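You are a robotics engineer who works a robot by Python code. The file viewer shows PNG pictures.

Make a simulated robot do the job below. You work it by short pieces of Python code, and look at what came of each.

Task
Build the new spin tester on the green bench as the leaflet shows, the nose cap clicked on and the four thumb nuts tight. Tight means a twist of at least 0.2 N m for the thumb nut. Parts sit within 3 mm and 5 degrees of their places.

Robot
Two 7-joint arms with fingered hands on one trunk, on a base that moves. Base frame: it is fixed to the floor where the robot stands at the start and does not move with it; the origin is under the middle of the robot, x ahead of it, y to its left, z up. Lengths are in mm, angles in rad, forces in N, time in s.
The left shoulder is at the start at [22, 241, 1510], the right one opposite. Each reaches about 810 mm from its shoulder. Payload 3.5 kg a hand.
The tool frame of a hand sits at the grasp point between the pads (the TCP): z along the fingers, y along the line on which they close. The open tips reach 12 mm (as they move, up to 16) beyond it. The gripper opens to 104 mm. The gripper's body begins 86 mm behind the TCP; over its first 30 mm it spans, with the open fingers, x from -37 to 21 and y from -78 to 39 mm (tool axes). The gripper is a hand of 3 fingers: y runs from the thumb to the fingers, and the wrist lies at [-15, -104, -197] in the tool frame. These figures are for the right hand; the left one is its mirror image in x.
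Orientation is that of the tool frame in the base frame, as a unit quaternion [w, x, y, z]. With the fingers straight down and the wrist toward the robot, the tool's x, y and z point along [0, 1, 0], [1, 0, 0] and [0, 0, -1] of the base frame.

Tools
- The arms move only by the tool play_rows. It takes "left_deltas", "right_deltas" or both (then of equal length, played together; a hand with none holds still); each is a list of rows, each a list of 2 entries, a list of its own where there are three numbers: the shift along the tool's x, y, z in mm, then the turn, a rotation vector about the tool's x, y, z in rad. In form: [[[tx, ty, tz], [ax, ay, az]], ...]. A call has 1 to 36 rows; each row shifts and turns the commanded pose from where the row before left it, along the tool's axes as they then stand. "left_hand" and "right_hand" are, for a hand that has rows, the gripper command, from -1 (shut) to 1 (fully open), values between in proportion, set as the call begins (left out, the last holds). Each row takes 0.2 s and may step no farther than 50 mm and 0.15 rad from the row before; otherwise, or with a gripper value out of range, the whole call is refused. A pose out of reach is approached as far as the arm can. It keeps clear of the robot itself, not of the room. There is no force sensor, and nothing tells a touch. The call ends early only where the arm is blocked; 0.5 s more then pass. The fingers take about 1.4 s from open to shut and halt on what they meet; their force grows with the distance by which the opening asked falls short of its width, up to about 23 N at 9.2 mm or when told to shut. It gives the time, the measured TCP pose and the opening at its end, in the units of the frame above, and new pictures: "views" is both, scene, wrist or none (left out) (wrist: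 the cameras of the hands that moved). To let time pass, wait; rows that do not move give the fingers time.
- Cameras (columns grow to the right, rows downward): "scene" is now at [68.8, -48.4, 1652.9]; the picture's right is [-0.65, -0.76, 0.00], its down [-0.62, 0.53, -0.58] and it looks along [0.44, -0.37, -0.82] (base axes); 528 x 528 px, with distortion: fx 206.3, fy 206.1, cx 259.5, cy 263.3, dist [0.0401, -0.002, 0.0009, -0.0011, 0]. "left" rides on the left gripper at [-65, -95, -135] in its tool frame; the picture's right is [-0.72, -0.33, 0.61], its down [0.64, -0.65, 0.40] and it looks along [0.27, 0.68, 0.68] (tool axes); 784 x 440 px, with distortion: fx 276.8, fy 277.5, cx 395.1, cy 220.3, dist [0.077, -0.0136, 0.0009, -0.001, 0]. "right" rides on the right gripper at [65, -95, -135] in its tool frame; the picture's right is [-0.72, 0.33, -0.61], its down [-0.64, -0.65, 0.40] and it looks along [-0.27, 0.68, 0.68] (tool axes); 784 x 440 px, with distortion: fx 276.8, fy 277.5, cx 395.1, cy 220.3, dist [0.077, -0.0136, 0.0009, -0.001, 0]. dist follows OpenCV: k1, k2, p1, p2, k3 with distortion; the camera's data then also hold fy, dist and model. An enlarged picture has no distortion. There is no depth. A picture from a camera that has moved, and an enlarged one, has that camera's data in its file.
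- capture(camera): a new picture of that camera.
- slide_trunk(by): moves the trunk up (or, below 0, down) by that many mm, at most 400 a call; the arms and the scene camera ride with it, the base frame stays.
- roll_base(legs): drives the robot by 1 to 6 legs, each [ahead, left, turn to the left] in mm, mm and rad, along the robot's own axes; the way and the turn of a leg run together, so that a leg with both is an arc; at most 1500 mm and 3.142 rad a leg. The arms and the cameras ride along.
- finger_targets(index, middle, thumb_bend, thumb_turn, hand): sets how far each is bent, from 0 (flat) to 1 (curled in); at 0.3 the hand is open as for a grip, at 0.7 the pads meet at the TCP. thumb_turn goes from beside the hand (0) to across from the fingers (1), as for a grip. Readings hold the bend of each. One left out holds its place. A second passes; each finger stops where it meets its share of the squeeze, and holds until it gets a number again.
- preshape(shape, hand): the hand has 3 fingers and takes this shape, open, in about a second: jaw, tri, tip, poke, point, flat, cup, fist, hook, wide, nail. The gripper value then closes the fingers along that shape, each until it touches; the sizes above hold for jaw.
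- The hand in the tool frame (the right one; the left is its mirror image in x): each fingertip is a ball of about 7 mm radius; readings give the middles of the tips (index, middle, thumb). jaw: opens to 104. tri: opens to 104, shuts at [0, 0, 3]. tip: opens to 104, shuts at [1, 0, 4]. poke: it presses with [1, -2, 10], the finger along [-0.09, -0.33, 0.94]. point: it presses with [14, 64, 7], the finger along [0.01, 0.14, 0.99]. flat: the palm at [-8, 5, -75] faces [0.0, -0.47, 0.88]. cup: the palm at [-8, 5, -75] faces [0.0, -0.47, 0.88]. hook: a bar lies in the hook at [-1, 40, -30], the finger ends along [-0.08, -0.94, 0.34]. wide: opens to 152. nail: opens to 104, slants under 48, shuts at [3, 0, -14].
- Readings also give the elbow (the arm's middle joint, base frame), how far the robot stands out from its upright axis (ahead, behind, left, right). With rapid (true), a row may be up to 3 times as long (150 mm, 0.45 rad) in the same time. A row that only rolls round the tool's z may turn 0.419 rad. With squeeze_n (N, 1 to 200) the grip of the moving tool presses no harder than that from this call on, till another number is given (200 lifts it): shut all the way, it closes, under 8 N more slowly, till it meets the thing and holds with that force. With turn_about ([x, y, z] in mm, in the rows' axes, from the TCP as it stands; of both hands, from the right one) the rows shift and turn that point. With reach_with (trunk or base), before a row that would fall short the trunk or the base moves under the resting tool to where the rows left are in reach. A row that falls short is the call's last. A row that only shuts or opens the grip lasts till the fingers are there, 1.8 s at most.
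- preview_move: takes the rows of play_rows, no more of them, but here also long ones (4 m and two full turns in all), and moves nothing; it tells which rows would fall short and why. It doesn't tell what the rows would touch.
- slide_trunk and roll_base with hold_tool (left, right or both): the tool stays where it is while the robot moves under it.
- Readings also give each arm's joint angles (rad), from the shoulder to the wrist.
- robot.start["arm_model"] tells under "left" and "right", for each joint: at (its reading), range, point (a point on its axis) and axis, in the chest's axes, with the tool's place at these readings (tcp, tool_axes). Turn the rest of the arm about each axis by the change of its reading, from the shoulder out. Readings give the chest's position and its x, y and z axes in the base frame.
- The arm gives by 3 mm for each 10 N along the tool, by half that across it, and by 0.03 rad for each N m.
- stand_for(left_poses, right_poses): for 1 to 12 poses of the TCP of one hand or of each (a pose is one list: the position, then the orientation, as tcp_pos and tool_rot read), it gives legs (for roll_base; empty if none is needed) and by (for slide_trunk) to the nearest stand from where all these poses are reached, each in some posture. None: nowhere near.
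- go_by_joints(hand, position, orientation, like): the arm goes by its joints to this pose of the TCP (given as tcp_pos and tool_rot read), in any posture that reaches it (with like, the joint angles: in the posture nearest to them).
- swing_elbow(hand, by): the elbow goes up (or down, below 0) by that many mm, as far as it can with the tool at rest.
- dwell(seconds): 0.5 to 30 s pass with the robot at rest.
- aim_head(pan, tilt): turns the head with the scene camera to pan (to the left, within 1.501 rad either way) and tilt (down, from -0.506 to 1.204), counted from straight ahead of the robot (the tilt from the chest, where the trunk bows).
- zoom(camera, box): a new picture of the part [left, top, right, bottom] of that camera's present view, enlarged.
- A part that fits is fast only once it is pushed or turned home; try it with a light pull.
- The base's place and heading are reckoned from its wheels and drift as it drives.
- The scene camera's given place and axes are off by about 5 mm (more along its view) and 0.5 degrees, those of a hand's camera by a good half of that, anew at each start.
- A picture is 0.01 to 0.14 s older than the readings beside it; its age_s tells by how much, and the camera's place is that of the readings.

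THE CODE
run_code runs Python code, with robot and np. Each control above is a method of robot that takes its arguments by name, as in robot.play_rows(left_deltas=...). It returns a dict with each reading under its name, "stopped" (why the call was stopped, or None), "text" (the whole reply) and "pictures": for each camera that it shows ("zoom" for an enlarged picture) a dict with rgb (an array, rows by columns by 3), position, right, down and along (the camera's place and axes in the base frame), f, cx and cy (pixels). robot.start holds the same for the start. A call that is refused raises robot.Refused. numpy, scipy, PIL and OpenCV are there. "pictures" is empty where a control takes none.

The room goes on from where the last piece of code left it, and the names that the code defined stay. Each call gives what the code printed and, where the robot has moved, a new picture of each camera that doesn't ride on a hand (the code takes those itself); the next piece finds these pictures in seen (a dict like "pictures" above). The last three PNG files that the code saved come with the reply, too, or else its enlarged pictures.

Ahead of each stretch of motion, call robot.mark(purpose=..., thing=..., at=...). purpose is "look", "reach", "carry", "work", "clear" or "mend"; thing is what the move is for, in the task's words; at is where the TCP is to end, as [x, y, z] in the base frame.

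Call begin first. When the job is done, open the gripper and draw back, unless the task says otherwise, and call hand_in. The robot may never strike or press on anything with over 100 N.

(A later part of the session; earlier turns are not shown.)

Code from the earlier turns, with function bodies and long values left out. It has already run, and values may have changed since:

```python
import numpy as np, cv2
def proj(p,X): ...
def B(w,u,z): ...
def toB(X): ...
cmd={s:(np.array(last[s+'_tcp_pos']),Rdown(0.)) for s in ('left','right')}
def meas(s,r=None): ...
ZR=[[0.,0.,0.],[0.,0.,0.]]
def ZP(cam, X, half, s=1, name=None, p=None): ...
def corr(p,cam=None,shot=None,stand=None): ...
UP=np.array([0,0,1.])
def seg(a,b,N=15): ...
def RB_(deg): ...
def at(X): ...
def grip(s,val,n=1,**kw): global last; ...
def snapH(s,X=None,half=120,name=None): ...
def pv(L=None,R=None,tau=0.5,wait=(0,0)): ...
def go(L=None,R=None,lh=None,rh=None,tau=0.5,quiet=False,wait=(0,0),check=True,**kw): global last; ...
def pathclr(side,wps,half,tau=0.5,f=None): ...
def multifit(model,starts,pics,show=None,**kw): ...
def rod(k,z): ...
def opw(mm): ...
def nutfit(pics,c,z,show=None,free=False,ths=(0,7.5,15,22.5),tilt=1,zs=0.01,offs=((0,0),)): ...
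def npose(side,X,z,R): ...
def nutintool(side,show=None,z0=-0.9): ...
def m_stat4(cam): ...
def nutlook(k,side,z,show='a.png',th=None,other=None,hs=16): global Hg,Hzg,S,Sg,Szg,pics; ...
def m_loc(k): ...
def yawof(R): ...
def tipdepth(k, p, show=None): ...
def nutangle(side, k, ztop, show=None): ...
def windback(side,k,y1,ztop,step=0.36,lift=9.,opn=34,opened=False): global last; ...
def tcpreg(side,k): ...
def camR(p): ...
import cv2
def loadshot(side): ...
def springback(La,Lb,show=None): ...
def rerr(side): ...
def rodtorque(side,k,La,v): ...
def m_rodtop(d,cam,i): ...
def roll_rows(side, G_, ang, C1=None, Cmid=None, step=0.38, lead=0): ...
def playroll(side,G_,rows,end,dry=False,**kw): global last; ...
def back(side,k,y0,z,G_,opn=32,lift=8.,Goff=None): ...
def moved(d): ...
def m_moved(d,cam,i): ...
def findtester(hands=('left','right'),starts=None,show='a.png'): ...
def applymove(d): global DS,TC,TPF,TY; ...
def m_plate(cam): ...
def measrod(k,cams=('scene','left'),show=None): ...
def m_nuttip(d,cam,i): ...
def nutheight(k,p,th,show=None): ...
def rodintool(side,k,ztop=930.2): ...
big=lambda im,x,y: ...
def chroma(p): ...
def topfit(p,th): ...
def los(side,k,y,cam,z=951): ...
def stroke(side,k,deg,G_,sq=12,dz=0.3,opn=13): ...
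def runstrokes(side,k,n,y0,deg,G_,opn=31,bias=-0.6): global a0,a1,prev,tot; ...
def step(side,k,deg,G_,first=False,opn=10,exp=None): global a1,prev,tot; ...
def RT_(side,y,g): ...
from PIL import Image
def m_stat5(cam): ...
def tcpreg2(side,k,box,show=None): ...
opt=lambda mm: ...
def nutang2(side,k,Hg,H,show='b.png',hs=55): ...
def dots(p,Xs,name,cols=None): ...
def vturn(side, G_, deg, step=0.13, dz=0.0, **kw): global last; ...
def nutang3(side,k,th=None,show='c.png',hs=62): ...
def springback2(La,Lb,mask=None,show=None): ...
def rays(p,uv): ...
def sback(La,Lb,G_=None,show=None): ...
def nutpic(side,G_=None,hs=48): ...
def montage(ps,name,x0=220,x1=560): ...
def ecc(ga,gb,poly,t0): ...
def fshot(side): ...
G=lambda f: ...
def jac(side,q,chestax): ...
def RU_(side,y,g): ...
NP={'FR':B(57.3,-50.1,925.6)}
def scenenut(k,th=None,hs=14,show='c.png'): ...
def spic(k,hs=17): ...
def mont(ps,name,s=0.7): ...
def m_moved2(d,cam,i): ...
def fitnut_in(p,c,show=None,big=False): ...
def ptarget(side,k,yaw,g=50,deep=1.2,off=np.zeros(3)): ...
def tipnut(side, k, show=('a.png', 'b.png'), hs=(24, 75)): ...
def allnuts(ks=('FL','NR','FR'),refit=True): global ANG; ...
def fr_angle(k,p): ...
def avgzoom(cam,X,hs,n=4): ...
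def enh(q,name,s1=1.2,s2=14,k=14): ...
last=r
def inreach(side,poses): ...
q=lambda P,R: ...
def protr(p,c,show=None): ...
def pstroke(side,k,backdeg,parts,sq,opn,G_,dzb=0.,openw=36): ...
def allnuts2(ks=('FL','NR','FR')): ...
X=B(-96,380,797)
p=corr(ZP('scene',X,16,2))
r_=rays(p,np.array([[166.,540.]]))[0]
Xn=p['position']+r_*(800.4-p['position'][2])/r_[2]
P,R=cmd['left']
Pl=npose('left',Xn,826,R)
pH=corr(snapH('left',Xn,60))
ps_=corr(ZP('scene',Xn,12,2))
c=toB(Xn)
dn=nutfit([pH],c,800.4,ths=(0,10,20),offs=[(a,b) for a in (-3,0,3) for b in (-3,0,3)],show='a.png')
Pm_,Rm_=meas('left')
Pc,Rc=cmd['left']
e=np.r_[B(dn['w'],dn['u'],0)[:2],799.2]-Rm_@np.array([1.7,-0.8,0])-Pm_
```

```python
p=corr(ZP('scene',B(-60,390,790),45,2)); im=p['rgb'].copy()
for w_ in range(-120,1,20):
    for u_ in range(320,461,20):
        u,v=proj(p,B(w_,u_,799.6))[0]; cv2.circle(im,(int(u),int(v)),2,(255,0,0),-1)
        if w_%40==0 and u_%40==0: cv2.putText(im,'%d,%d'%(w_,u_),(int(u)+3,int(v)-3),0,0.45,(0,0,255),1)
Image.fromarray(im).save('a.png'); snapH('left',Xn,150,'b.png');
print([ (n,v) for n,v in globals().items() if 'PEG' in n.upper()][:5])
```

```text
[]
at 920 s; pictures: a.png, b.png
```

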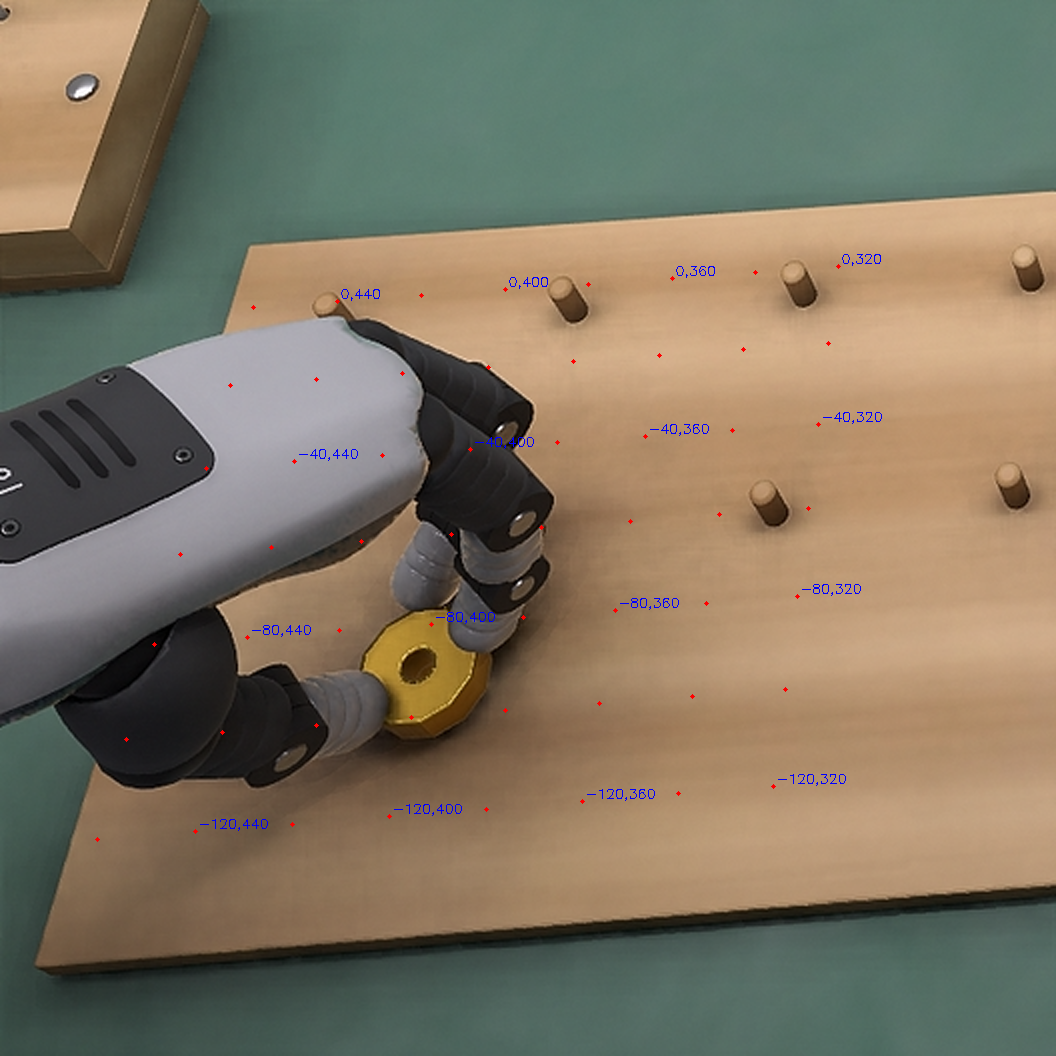

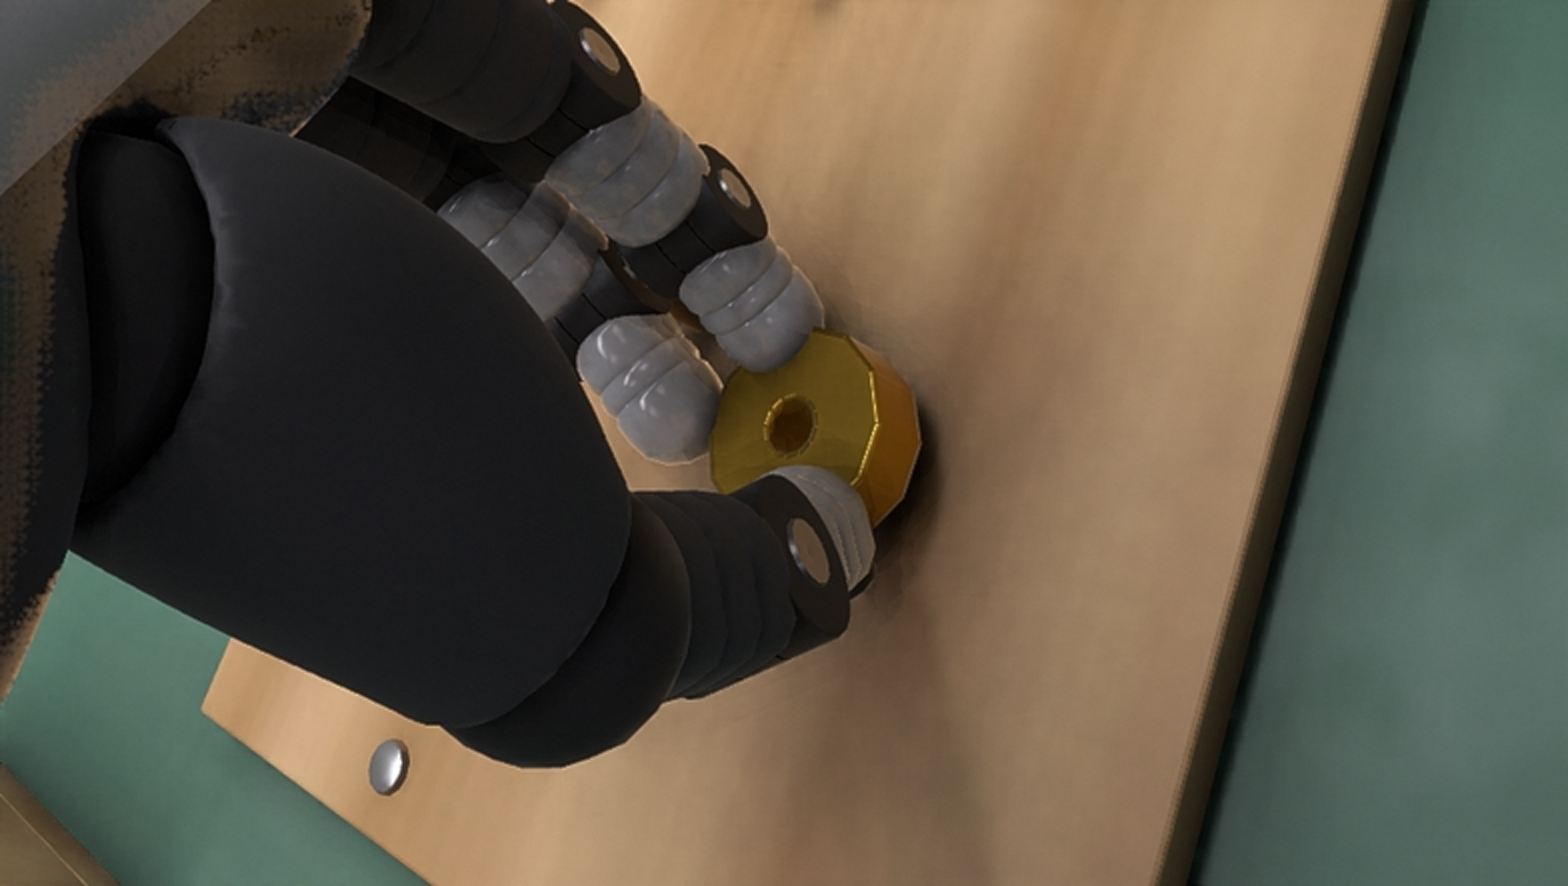

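```python
Pc,Rc=cmd['left']; e=Rc@np.array([-1.0,-1.2,0])
r=robot.play_rows(left_deltas=[ZR,[[float(x) for x in Rc.T@e],[0,0,0]],ZR],left_hand=opw(31)); last=r; cmd['left']=(Pc+e,Rc); rerr('left')
pH=corr(snapH('left',Xn,70)); Pm_,Rm_=meas('left'); print(toB(Pm_))
dn=nutfit([pH],(-90,406),800.4,ths=(0,10,20),offs=[(a,b) for a in (-3,0,3) for b in (-3,0,3)],show='a.png')
print('nut in tool',(Rm_.T@(B(dn['w'],dn['u'],800.4)-Pm_)).round(1), last['left_width']); ZP('scene',Xn,18,1,'b.png');
```

```text
err tool [ 2.3 -0.7 -3.3] rot [-3.4 -9.4 -1.5] tips [[-5.9, 22.3, 3.8], [11.8, 20.7, 4.5], [-0.6, -23.1, 2.3]] [0.59, 0.59, 0.58, 1.0] t 921.5
[-91.8 406.4 802. ]
0.274 {'w': -90.0, 'u': 409.4, 'z': 800.4, 'th': 8.3, 'tw': 0.0, 'tu': 0.1}
0.259 {'w': -92.3, 'u': 404.3, 'z': 800.4, 'th': 19.0, 'tw': 0.1, 'tu': 0.0}
0.245 {'w': -89.9, 'u': 409.3, 'z': 800.4, 'th': 17.7, 'tw': 0.0, 'tu': 0.1}
nut in tool [ 3.4 -0.5  1.6] 30.5
at 922 s; pictures: scene, a.png, b.png
```

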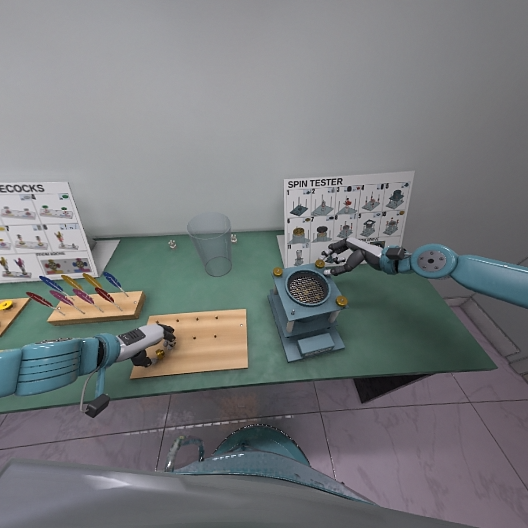

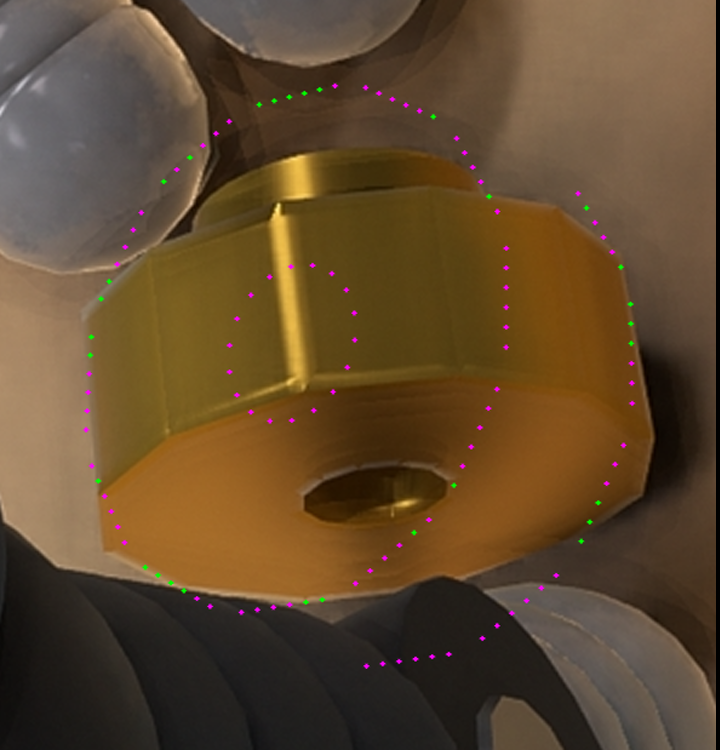

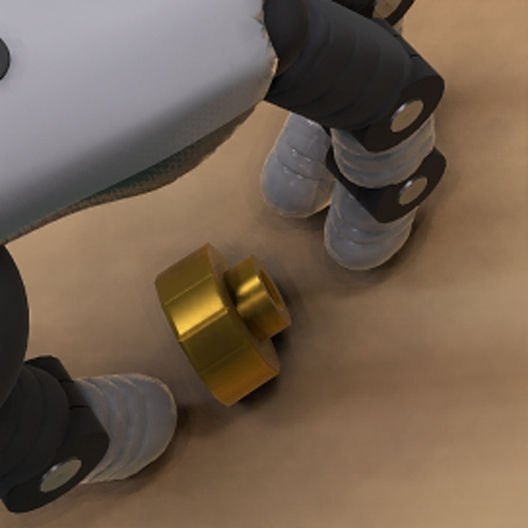

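```python
def m_side(d,cam,i):
    a=B(np.cos(np.radians(d['az'])),np.sin(np.radians(d['az'])),0)-B(0,0,0); c=B(d['w'],d['u'],d['z'])   # c: centre of the top face; a: toward the hub
    t=np.linspace(0,2*np.pi,60,endpoint=False); b=np.cross(UP,a); circ=lambda cc,r:cc+r*(np.cos(t)[:,None]*b+np.sin(t)[:,None]*np.array(UP))
    out=[]; v=cam-c; vp=v-a*(v@a); vp/=np.linalg.norm(vp); e2=np.cross(a,vp); tt=np.radians(np.linspace(-80,80,30)); half=lambda cc,r:cc+r*(np.cos(tt)[:,None]*vp+np.sin(tt)[:,None]*e2)
    out+=[half(c,12.8),half(c+a*d['t'],12.8),half(c+a*d['H'],d['r'])]
    for s in (-1,1): out.append(seg(c+a*1+s*e2*12.8,c+a*(d['t']-1)+s*e2*12.8,8))
    if v@a>0:
        for s in (-1,1): out.append(seg(c+a*(d['t']+1)+s*e2*d['r'],c+a*(d['H']-1)+s*e2*d['r'],8))
    return out
ps_=corr(ZP('scene',B(-92,406,797),11,2)); pH=corr(snapH('left',B(-92,406,797),75))
st=[dict(w=w_,u=u_,z=797.2,az=az,t=9.7,H=15.5,r=6.8) for w_ in (-99,-96,-93) for u_ in (408,411,414) for az in (-45,-60)]
ds=multifit(m_side,st,[ps_],Ss=(40,28,18,10,6,4,3),prior=dict(z=0.01,t=1,H=2,r=1),show='a.png')
dh=multifit(m_side,[dict(ds,w=ds['w']+a,u=ds['u']+b) for a in (-1.5,0,1.5) for b in (-1.5,0,1.5)],[pH],Ss=(40,28,18,10,6,4,3),prior=dict(z=1,t=1,H=2,r=1),show='b.png')
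Pm_,Rm_=meas('left'); print('top-face centre in tool',(Rm_.T@(B(ds['w'],ds['u'],ds['z'])-Pm_)).round(1),(Rm_.T@(B(dh['w'],dh['u'],dh['z'])-Pm_)).round(1))
```

```text
0.806 {'w': -95.8, 'u': 414.1, 'z': 797.2, 'az': -56.1, 't': 9.1, 'H': 13.9, 'r': 6.9}
0.685 {'w': -95.8, 'u': 414.1, 'z': 797.2, 'az': -56.1, 't': 9.1, 'H': 15.3, 'r': 6.9}
0.61 {'w': -95.9, 'u': 414.1, 'z': 797.2, 'az': -56.0, 't': 9.7, 'H': 15.3, 'r': 6.9}
0.673 {'w': -92.4, 'u': 414.5, 'z': 793.9, 'az': -56.9, 't': 9.4, 'H': 14.4, 'r': 7.1}
0.673 {'w': -95.7, 'u': 414.6, 'z': 797.6, 'az': -55.8, 't': 9.0, 'H': 14.1, 'r': 6.9}
0.673 {'w': -92.4, 'u': 414.5, 'z': 793.9, 'az': -56.9, 't': 9.4, 'H': 14.4, 'r': 7.1}
top-face centre in tool [ 3.3 -8.1  4.8] [ 5.7 -5.7  8.1]
at 922 s; pictures: a.png, b.png
```

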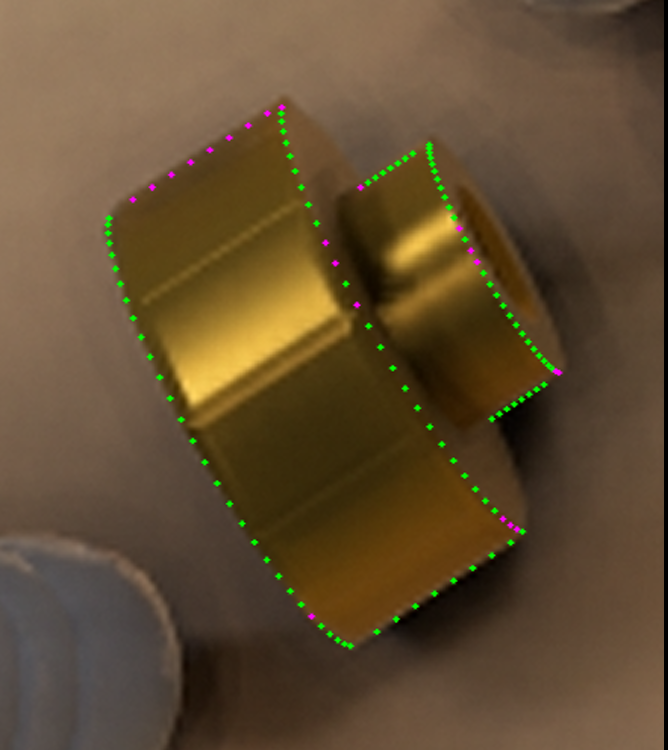

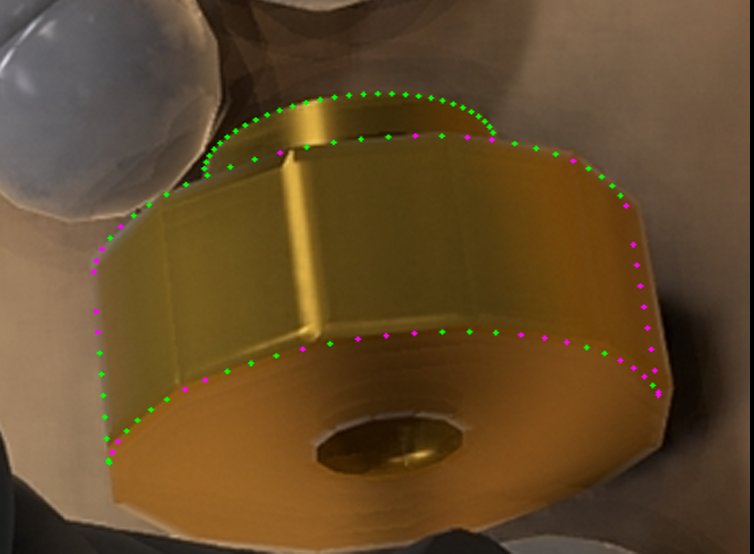

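```python
Pm_,Rm_=meas('left'); Pc,Rc=cmd['left']; th=Pm_+Rm_@np.array(last['left_fingertips'][2])
a=B(np.cos(np.radians(-56)),np.sin(np.radians(-56)),0)-B(0,0,0); F=B(-95.8,414.3,0)
e=F-13.5*a-th; e[2]=0; P1=np.r_[(Pm_+e)[:2],816.6]+(Pc-Pm_)*[0.4,0.4,0]; print(e.round(1))
robot.mark(purpose='mend',thing='thumb nut (fourth): set it upright',at=at(P1+19*a))
go([(np.r_[Pc[:2],810],Rc,50),(P1,Rc,35),(P1+18*a,Rc,28),(P1+21*a+[0,0,11],Rc,40)],None,tau=0.2)
ZP('scene',B(-85,398,797),22,2,'a.png'); snapH('left',B(-85,398,797),130,'b.png');
```

```text
[7.5 2.7 0. ]
9 rows: ['every row is in reach']
left P [ 524.1 -291.   828.2] B [-73.7 394.1 828.2] err [0.6 1.2 0.6] rot mrad [ 0.  0. -6.] w 31.6 q [0.57, 1.44, -1.22, 2.35, 0.39, -0.64, 0.84]
t 923.9 stopped None [] chest [147.9, -405.9, 1212.5]
at 924 s; pictures: scene, a.png, b.png
```

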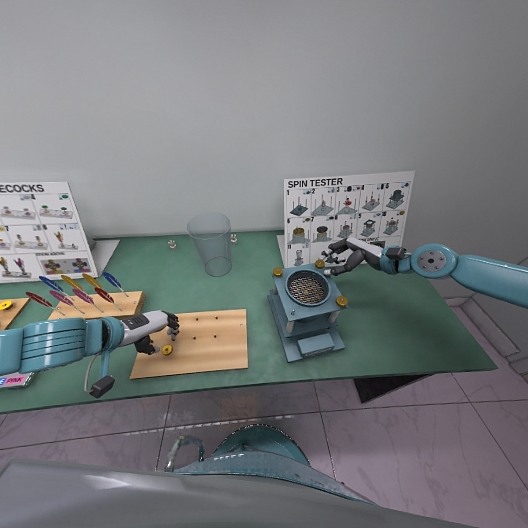

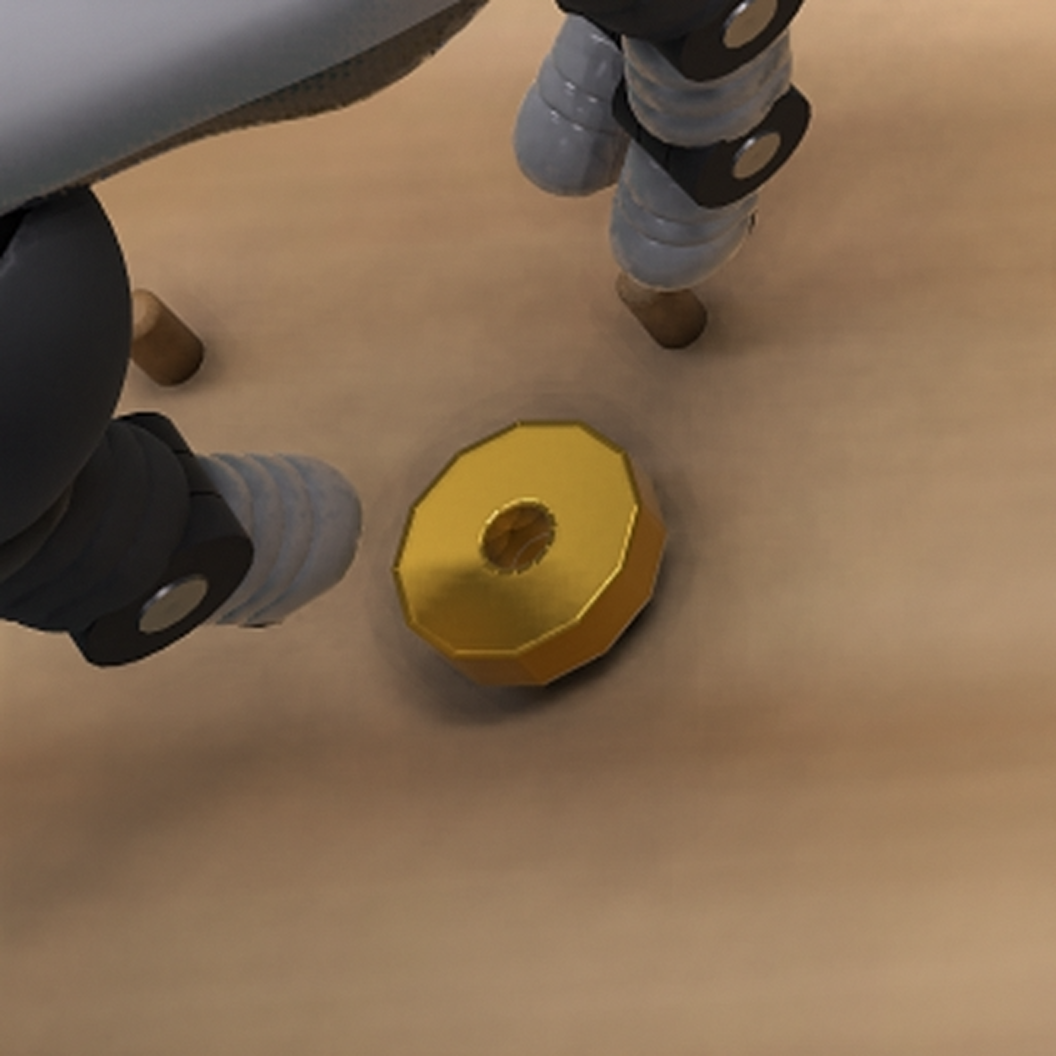

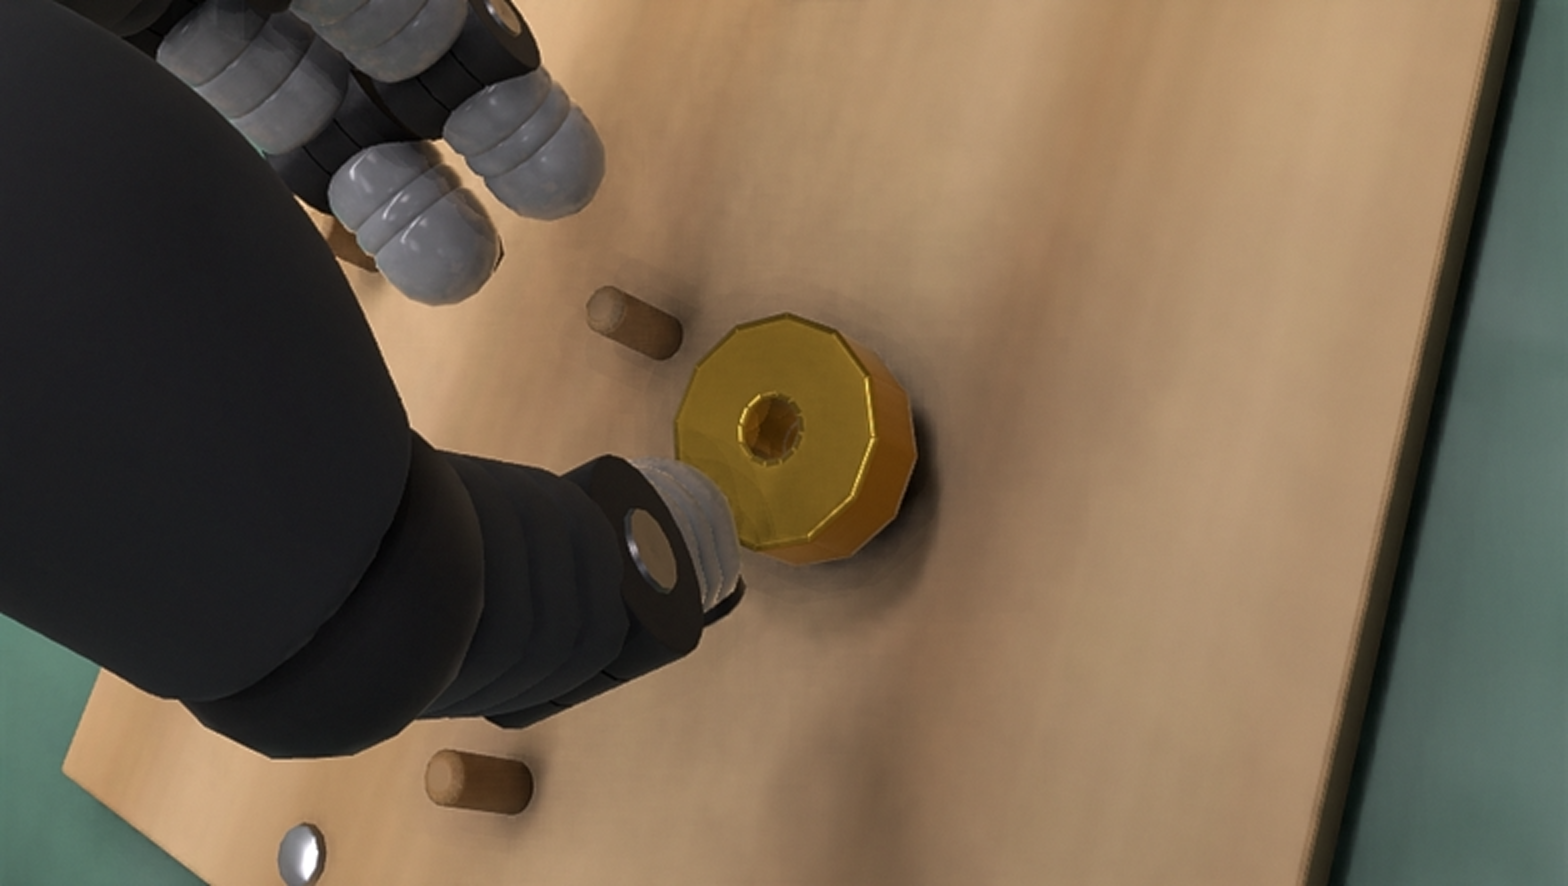

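```python
pH=corr(snapH('left',B(-81,400,797),60)); dn=nutfit([pH],(-81,400),800.4,ths=(0,10,20),offs=[(a,b) for a in (-3,0,3) for b in (-3,0,3)])
Rl=RB_(-95); Xn=B(dn['w'],dn['u'],0); Pl=np.r_[Xn[:2],820]-Rl@np.array([2.0,-0.8,0])
robot.mark(purpose='reach',thing='thumb nut (fourth)',at=at(Pl-[0,0,18]))
go([(Pl+[0,0,5],RB_(-80),60,0.7),(Pl,Rl,30,0.7)],None,tau=0.3,lh=opw(36))
pH=corr(snapH('left',np.r_[Xn[:2],797],60)); dn=nutfit([pH],(dn['w'],dn['u']),800.4,ths=(dn['th'],),offs=[(a,b) for a in (-3,0,3) for b in (-3,0,3)],show='a.png')
ps_=corr(ZP('scene',np.r_[Xn[:2],797],14,2)); ds=nutfit([ps_],(dn['w'],dn['u']),800.4,ths=(dn['th'],),offs=[(a,b) for a in (-2,0,2) for b in (-2,0,2)],show='b.png')
Pm_,Rm_=meas('left'); print('nut in tool',(Rm_.T@(B(dn['w'],dn['u'],800.4)-Pm_)).round(1), last['left_width'])
```

```text
0.63 {'w': -83.9, 'u': 395.1, 'z': 800.4, 'th': 11.0, 'tw': 0.3, 'tu': 0.4}
0.63 {'w': -83.9, 'u': 395.1, 'z': 800.4, 'th': 11.0, 'tw': 0.3, 'tu': 0.4}
0.448 {'w': -84.1, 'u': 395.3, 'z': 800.4, 'th': 3.7, 'tw': 0.2, 'tu': -0.1}
9 rows: ['every row is in reach']
left P [ 512.6 -285.6  821.1] B [-86.3 396.1 821.1] err [0.1 1.6 1.1] rot mrad [-4.7 -3.2 -2.1] w 35.6 q [0.9, 1.36, -1.4, 2.05, 1.76, -0.71, -1.12]
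t 926.2 stopped None [] chest [147.9, -405.9, 1212.5]
0.61 {'w': -82.2, 'u': 393.3, 'z': 800.4, 'th': 11.0, 'tw': 0.2, 'tu': -0.3}
0.61 {'w': -82.2, 'u': 393.3, 'z': 800.4, 'th': 11.0, 'tw': 0.2, 'tu': -0.3}
0.61 {'w': -82.2, 'u': 393.3, 'z': 800.4, 'th': 11.0, 'tw': 0.2, 'tu': -0.3}
0.484 {'w': -82.6, 'u': 394.5, 'z': 800.4, 'th': 10.5, 'tw': -0.1, 'tu': -0.1}
0.482 {'w': -82.6, 'u': 394.5, 'z': 800.4, 'th': 10.4, 'tw': -0.1, 'tu': -0.1}
0.432 {'w': -83.1, 'u': 395.0, 'z': 800.4, 'th': 10.5, 'tw': 0.1, 'tu': 0.4}
nut in tool [ 4.2  2.3 20.7] 35.6
at 926 s; pictures: scene, a.png, b.png
```

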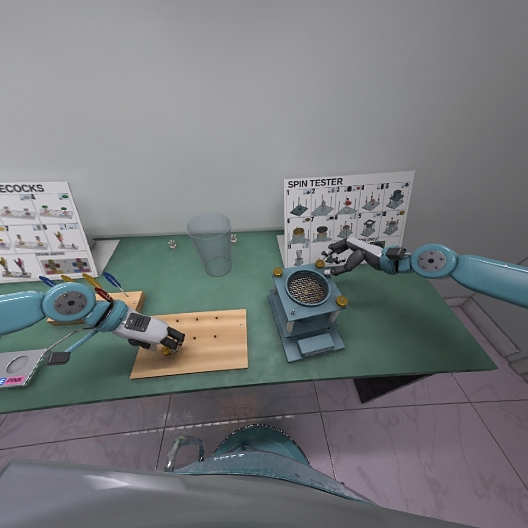

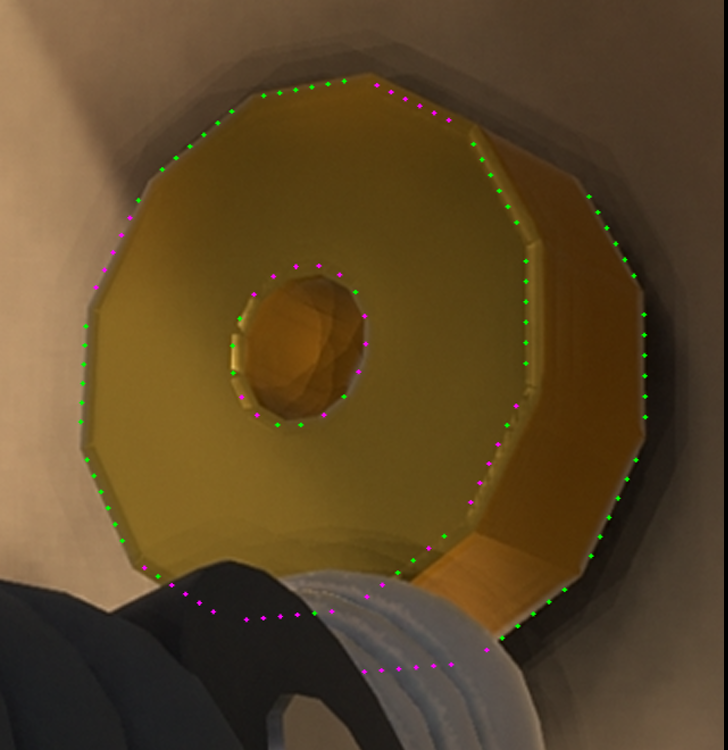

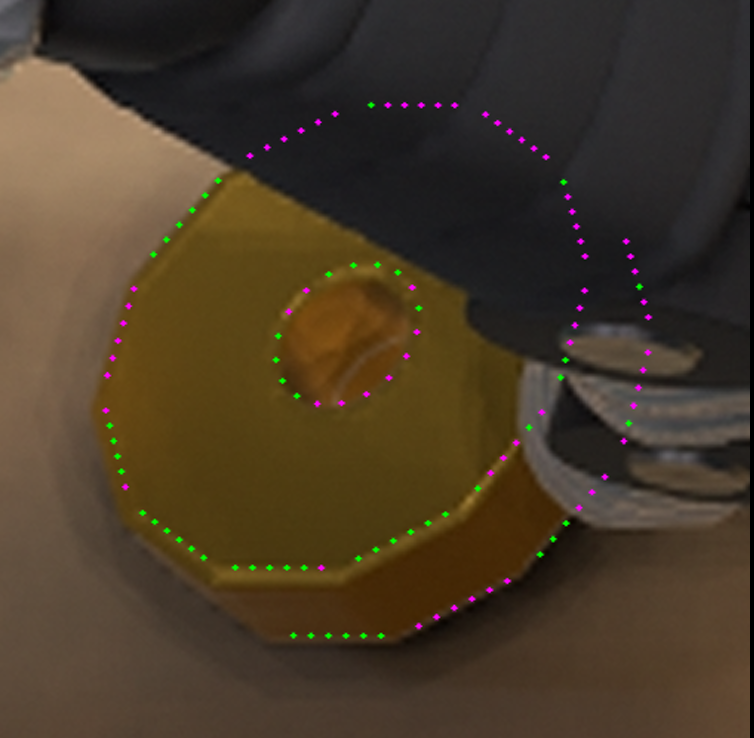

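```python
Pm_,Rm_=meas('left'); Pc,Rc=cmd['left']
e=np.r_[B(dn['w'],dn['u'],0)[:2],800.0]-Rm_@np.array([2.5,-0.6,0])-Pm_; print(e.round(1))
go([(Pc+e+[0,0,12],Rc,50),(Pc+e,Rc,40)],None,tau=0.3,quiet=True); rerr('left'); print(toB(meas('left')[0]))
pH=corr(snapH('left',np.r_[Xn[:2],797],70)); d1=nutfit([pH],(dn['w'],dn['u']),800.4,ths=(dn['th'],),offs=[(a,b) for a in (-2,0,2) for b in (-2,0,2)],show='a.png')
Pm_,Rm_=meas('left'); print('nut in tool',(Rm_.T@(B(d1['w'],d1['u'],800.4)-Pm_)).round(1)); snapH('left',np.r_[Xn[:2],797],110,'b.png');
```

```text
[  0.6  -3.4 -21.1]
4 rows: ['every row is in reach']
err tool [ 0.1 -0.7 -1.4] rot [-4.7 -3.2 -2.1] tips [[-5.9, 24.4, 4.5], [11.3, 24.9, 3.5], [0.1, -25.4, 3.1]] [0.56, 0.56, 0.57, 1.0] t 927.3
[-84.2 392.1 800.3]
0.584 {'w': -83.4, 'u': 393.0, 'z': 800.4, 'th': 11.1, 'tw': -0.2, 'tu': -0.1}
0.575 {'w': -83.4, 'u': 393.0, 'z': 800.4, 'th': 11.1, 'tw': -0.2, 'tu': -0.0}
0.575 {'w': -83.4, 'u': 393.0, 'z': 800.4, 'th': 11.1, 'tw': -0.2, 'tu': -0.0}
nut in tool [ 0.7 -1.  -0.1]
at 927 s; pictures: scene, a.png, b.png
```

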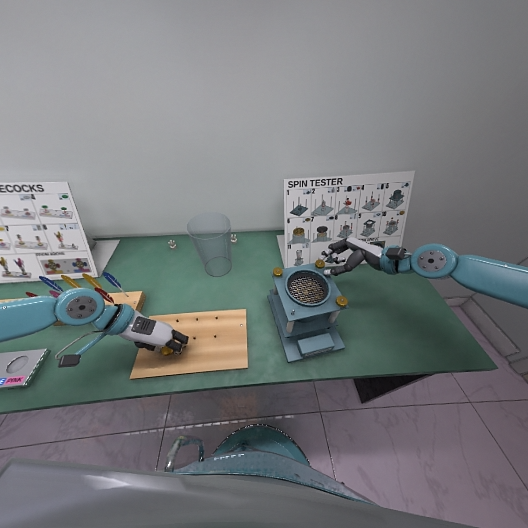

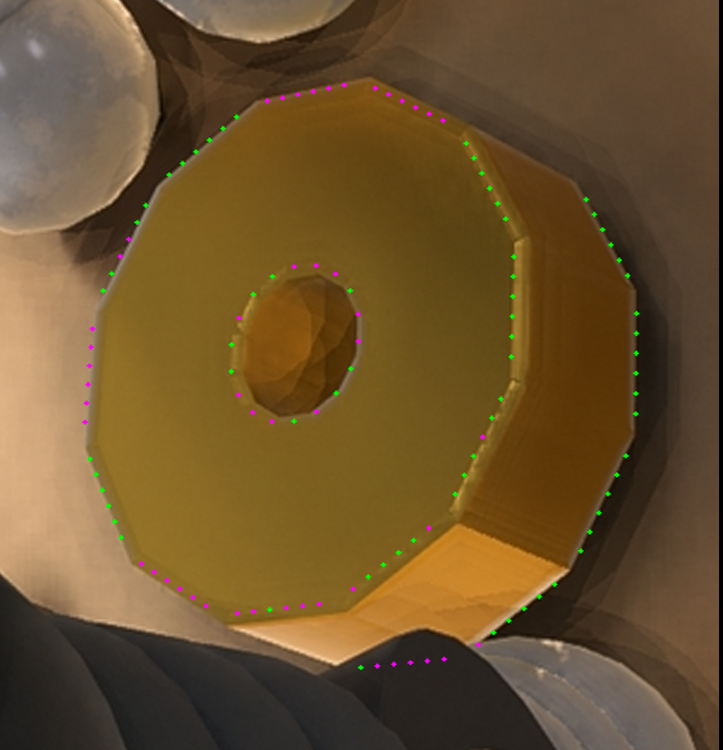

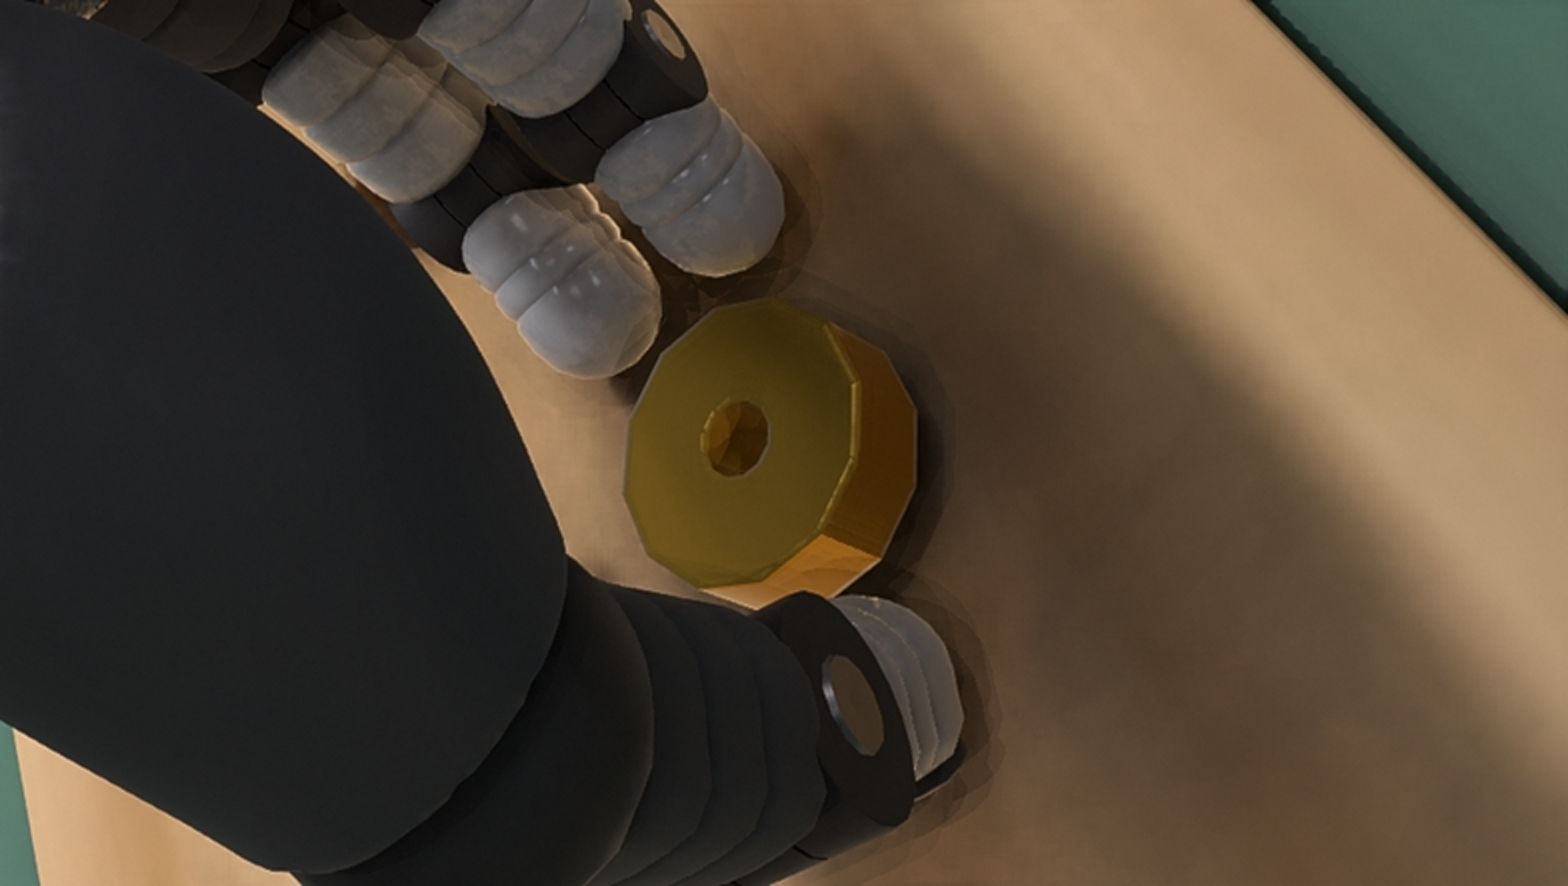

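```python
Pc,Rc=cmd['left']; e=Rc@np.array([-1.2,0,0.5])
r=robot.play_rows(left_deltas=[[[float(x) for x in Rc.T@e],[0,0,0]],ZR,ZR],left_hand=opw(17),squeeze_n=7); last=r; cmd['left']=(Pc+e,Rc); rerr('left'); print(last['left_width'])
dn2,p_=nutintool('left',show='a.png'); snapH('left',np.r_[Xn[:2],797],110,'b.png');
```

```text
err tool [ 0.6 -0.9 -2.5] rot [-0.4 -2.  -2.1] tips [[-5.3, 15.7, 3.3], [10.6, 14.5, 2.8], [0.4, -17.5, 2.7]] [0.64, 0.65, 0.61, 1.0] t 928.4
21.9
0.522 {'w': -82.9, 'u': 392.8, 'z': 799.8, 'th': 11.2, 'tw': -6.4, 'tu': -5.0}
0.513 {'w': -82.9, 'u': 392.8, 'z': 799.8, 'th': 11.2, 'tw': -6.0, 'tu': -4.2}
0.512 {'w': -82.8, 'u': 392.7, 'z': 799.6, 'th': 11.2, 'tw': -3.7, 'tu': 1.0}
nut in tool [ 1.9 -0.6  1.1] [-0.  0. -1.] angle 11.2
at 928 s; pictures: scene, a.png, b.png
```

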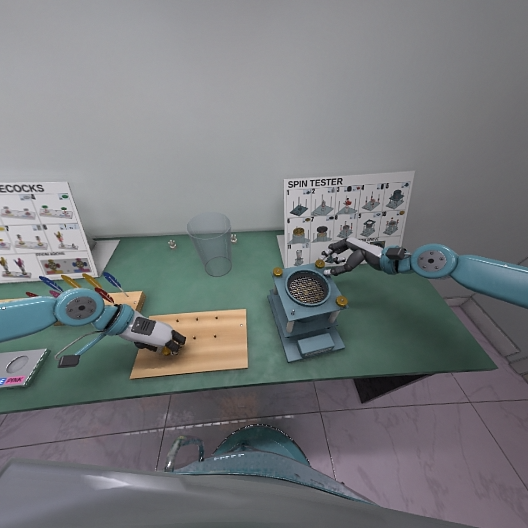

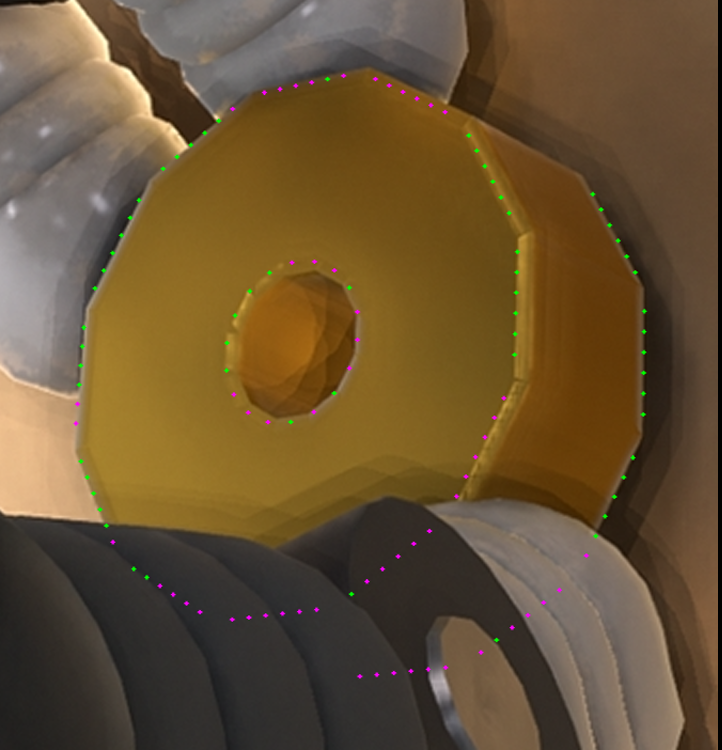

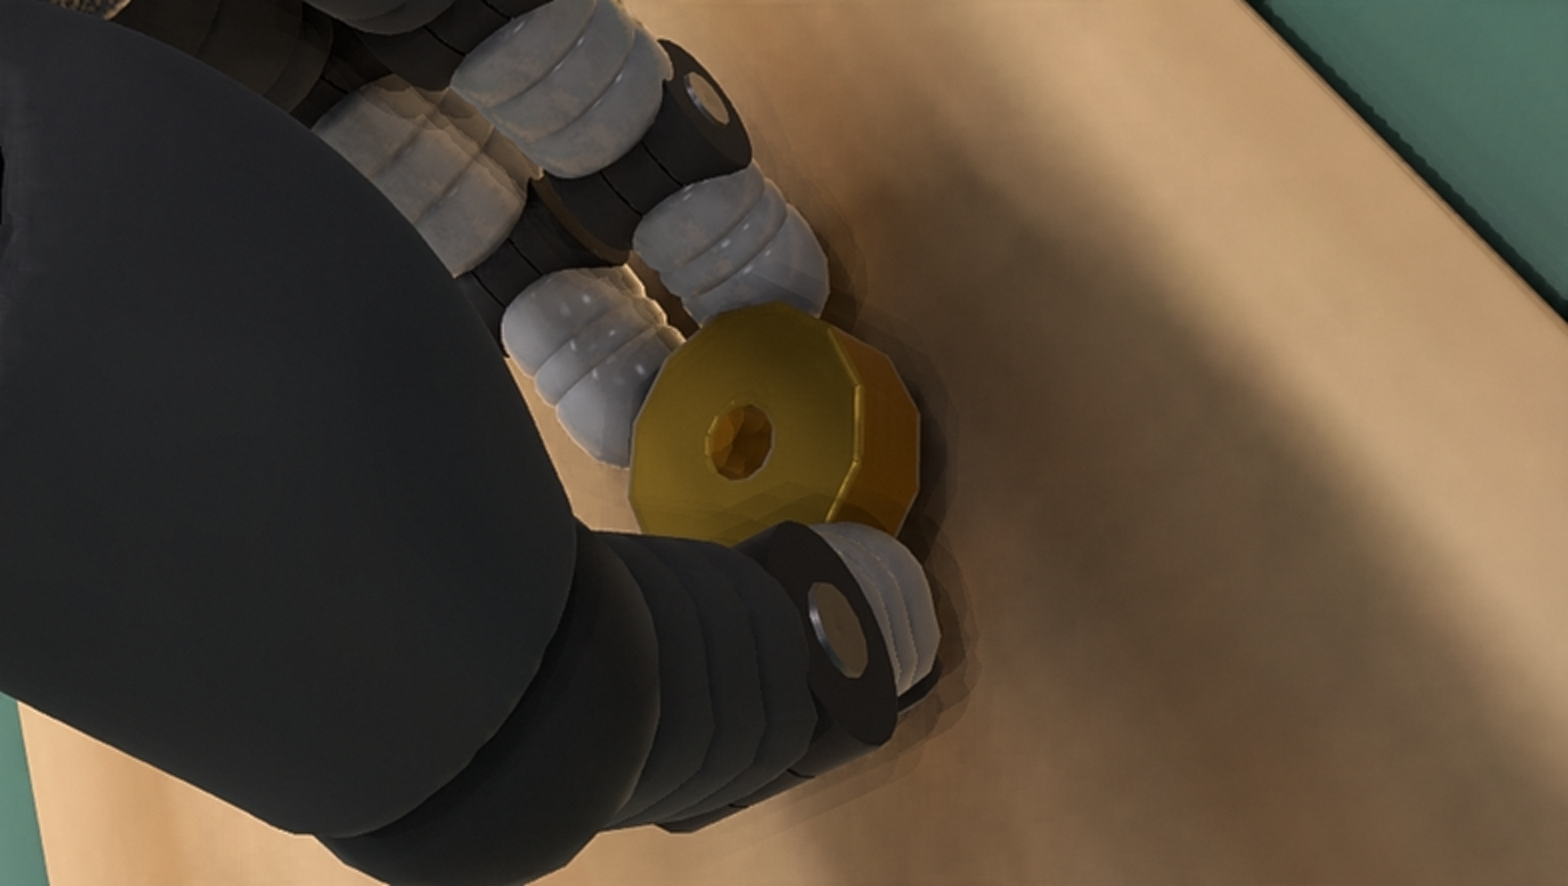

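```python
P,R=cmd['left']; Re=RB_(58); Ph=npose('left',rod('NL',0),952,Re)
w=[(P+[0,0,28],R,100),(B(-25,285,885),RB_(-45),200,0.7),(B(-30,190,975),RB_(5),200,0.7),(Ph+[0,0,26],RB_(50),200,0.7),(Ph,Re,70,0.7)]
ok=pv(w,None); pathclr('left',w,17)
NP['FR']=B(68.1,-22.6,925.0)
for y in (48,44,40,36):
    Pt,Rt=ptarget('right','FR',y,g=45,deep=1.5); print(y,end=' '); 
    if pv(None,[(Pt,Rt,30,0.6)],0.3): break
print(toB(cmd['right'][0]),toB(Pt),last['right_width'])
```

```text
24 rows: ['every row is in reach']
24 {'FL': (86.5, 'i3', 18), 'FR': (153.0, 'i3', 22), 'NL': (12.7, 't3', 23), 'NR': (92.3, 't2', 23), 'tube': (125.9, 'm1', 9), 'duct': (45.4, 'i3', 23), 'mesh': (36.5, 'i3', 23), 'sFR': (151.9, 'i3', 23), 'sNR': (97.9, 't3', 23), 'sFL': (91.9, 'i3', 23), 'sNL': (29.2, 't3', 23), 'f1': (115.4, 'x', 0), 'f2': (87.8, 'x', 0), 'top': (24.6, 'i3', 23), 'cFL': (81.9, 'i3', 18), 'cFR': (143.4, 'i3', 23), 'cNL': (23.1, 'm3', 23), 'cNR': (87.9, 't2', 23), 'plate': (23.4, 'i3', 23), 'fan': (99.4, 'i3', 23)}
48 9 rows: ['every row is in reach']
[ 63.6 -36.1 927.6] [ 68.7 -23.2 927.8] 38.9
at 928 s; pictures: scene
```

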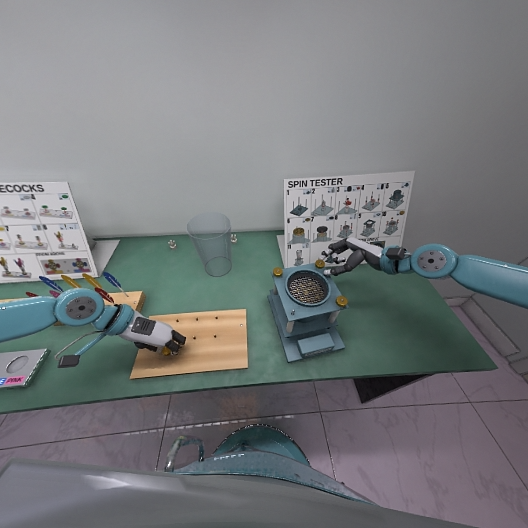

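```python
robot.mark(purpose='carry',thing='thumb nut (fourth) onto the near-left rod',at=at(npose('left',rod('NL',0),934,Re)))
Pr0,Rr0=cmd['right']
go(w,[((Pr0+Pt)/2+[0,0,4],RU_('right',24,47),20,0.5),(Pt+[0,0,1],Rt,20,0.5)],quiet=True,squeeze_n=7); rerr('left'); rerr('right')
d=nutlook('NL','left',952,other='right')
```

```text
24 rows: ['every row is in reach']
err tool [ 1.  -1.5 -1.1] rot [ 1.8 -0.8 -2. ] tips [[-6.2, 15.3, 4.0], [11.6, 15.3, 3.2], [-0.1, -17.1, 2.2]] [0.64, 0.64, 0.64, 1.0] t 933.7
err tool [ 0.6 -0.7 -0.3] rot [-0.   3.7  1.5] tips [[0.5, 24.6, 4.8], [-8.0, -3.2, -47.0], [1.1, -25.5, 1.9]] [0.56, 0.93, 0.55, 1.0] t 933.7
0.139 {'w': -69.3, 'u': 79.7, 'z': 951.5, 'th': -1.0, 'tw': 1.3, 'tu': -81.2}
0.137 {'w': -70.6, 'u': 77.6, 'z': 951.3, 'th': 28.1, 'tw': 96.4, 'tu': 29.7}
0.137 {'w': -71.2, 'u': 77.8, 'z': 951.3, 'th': 0.7, 'tw': 31.7, 'tu': -0.3}
top offset -0.3 2.0 z 951.5 | bottom offset -0.3 3.3 | tilt 1 -81 | angle 29.0
at 934 s; pictures: scene, b.png, c.png, a.png
```

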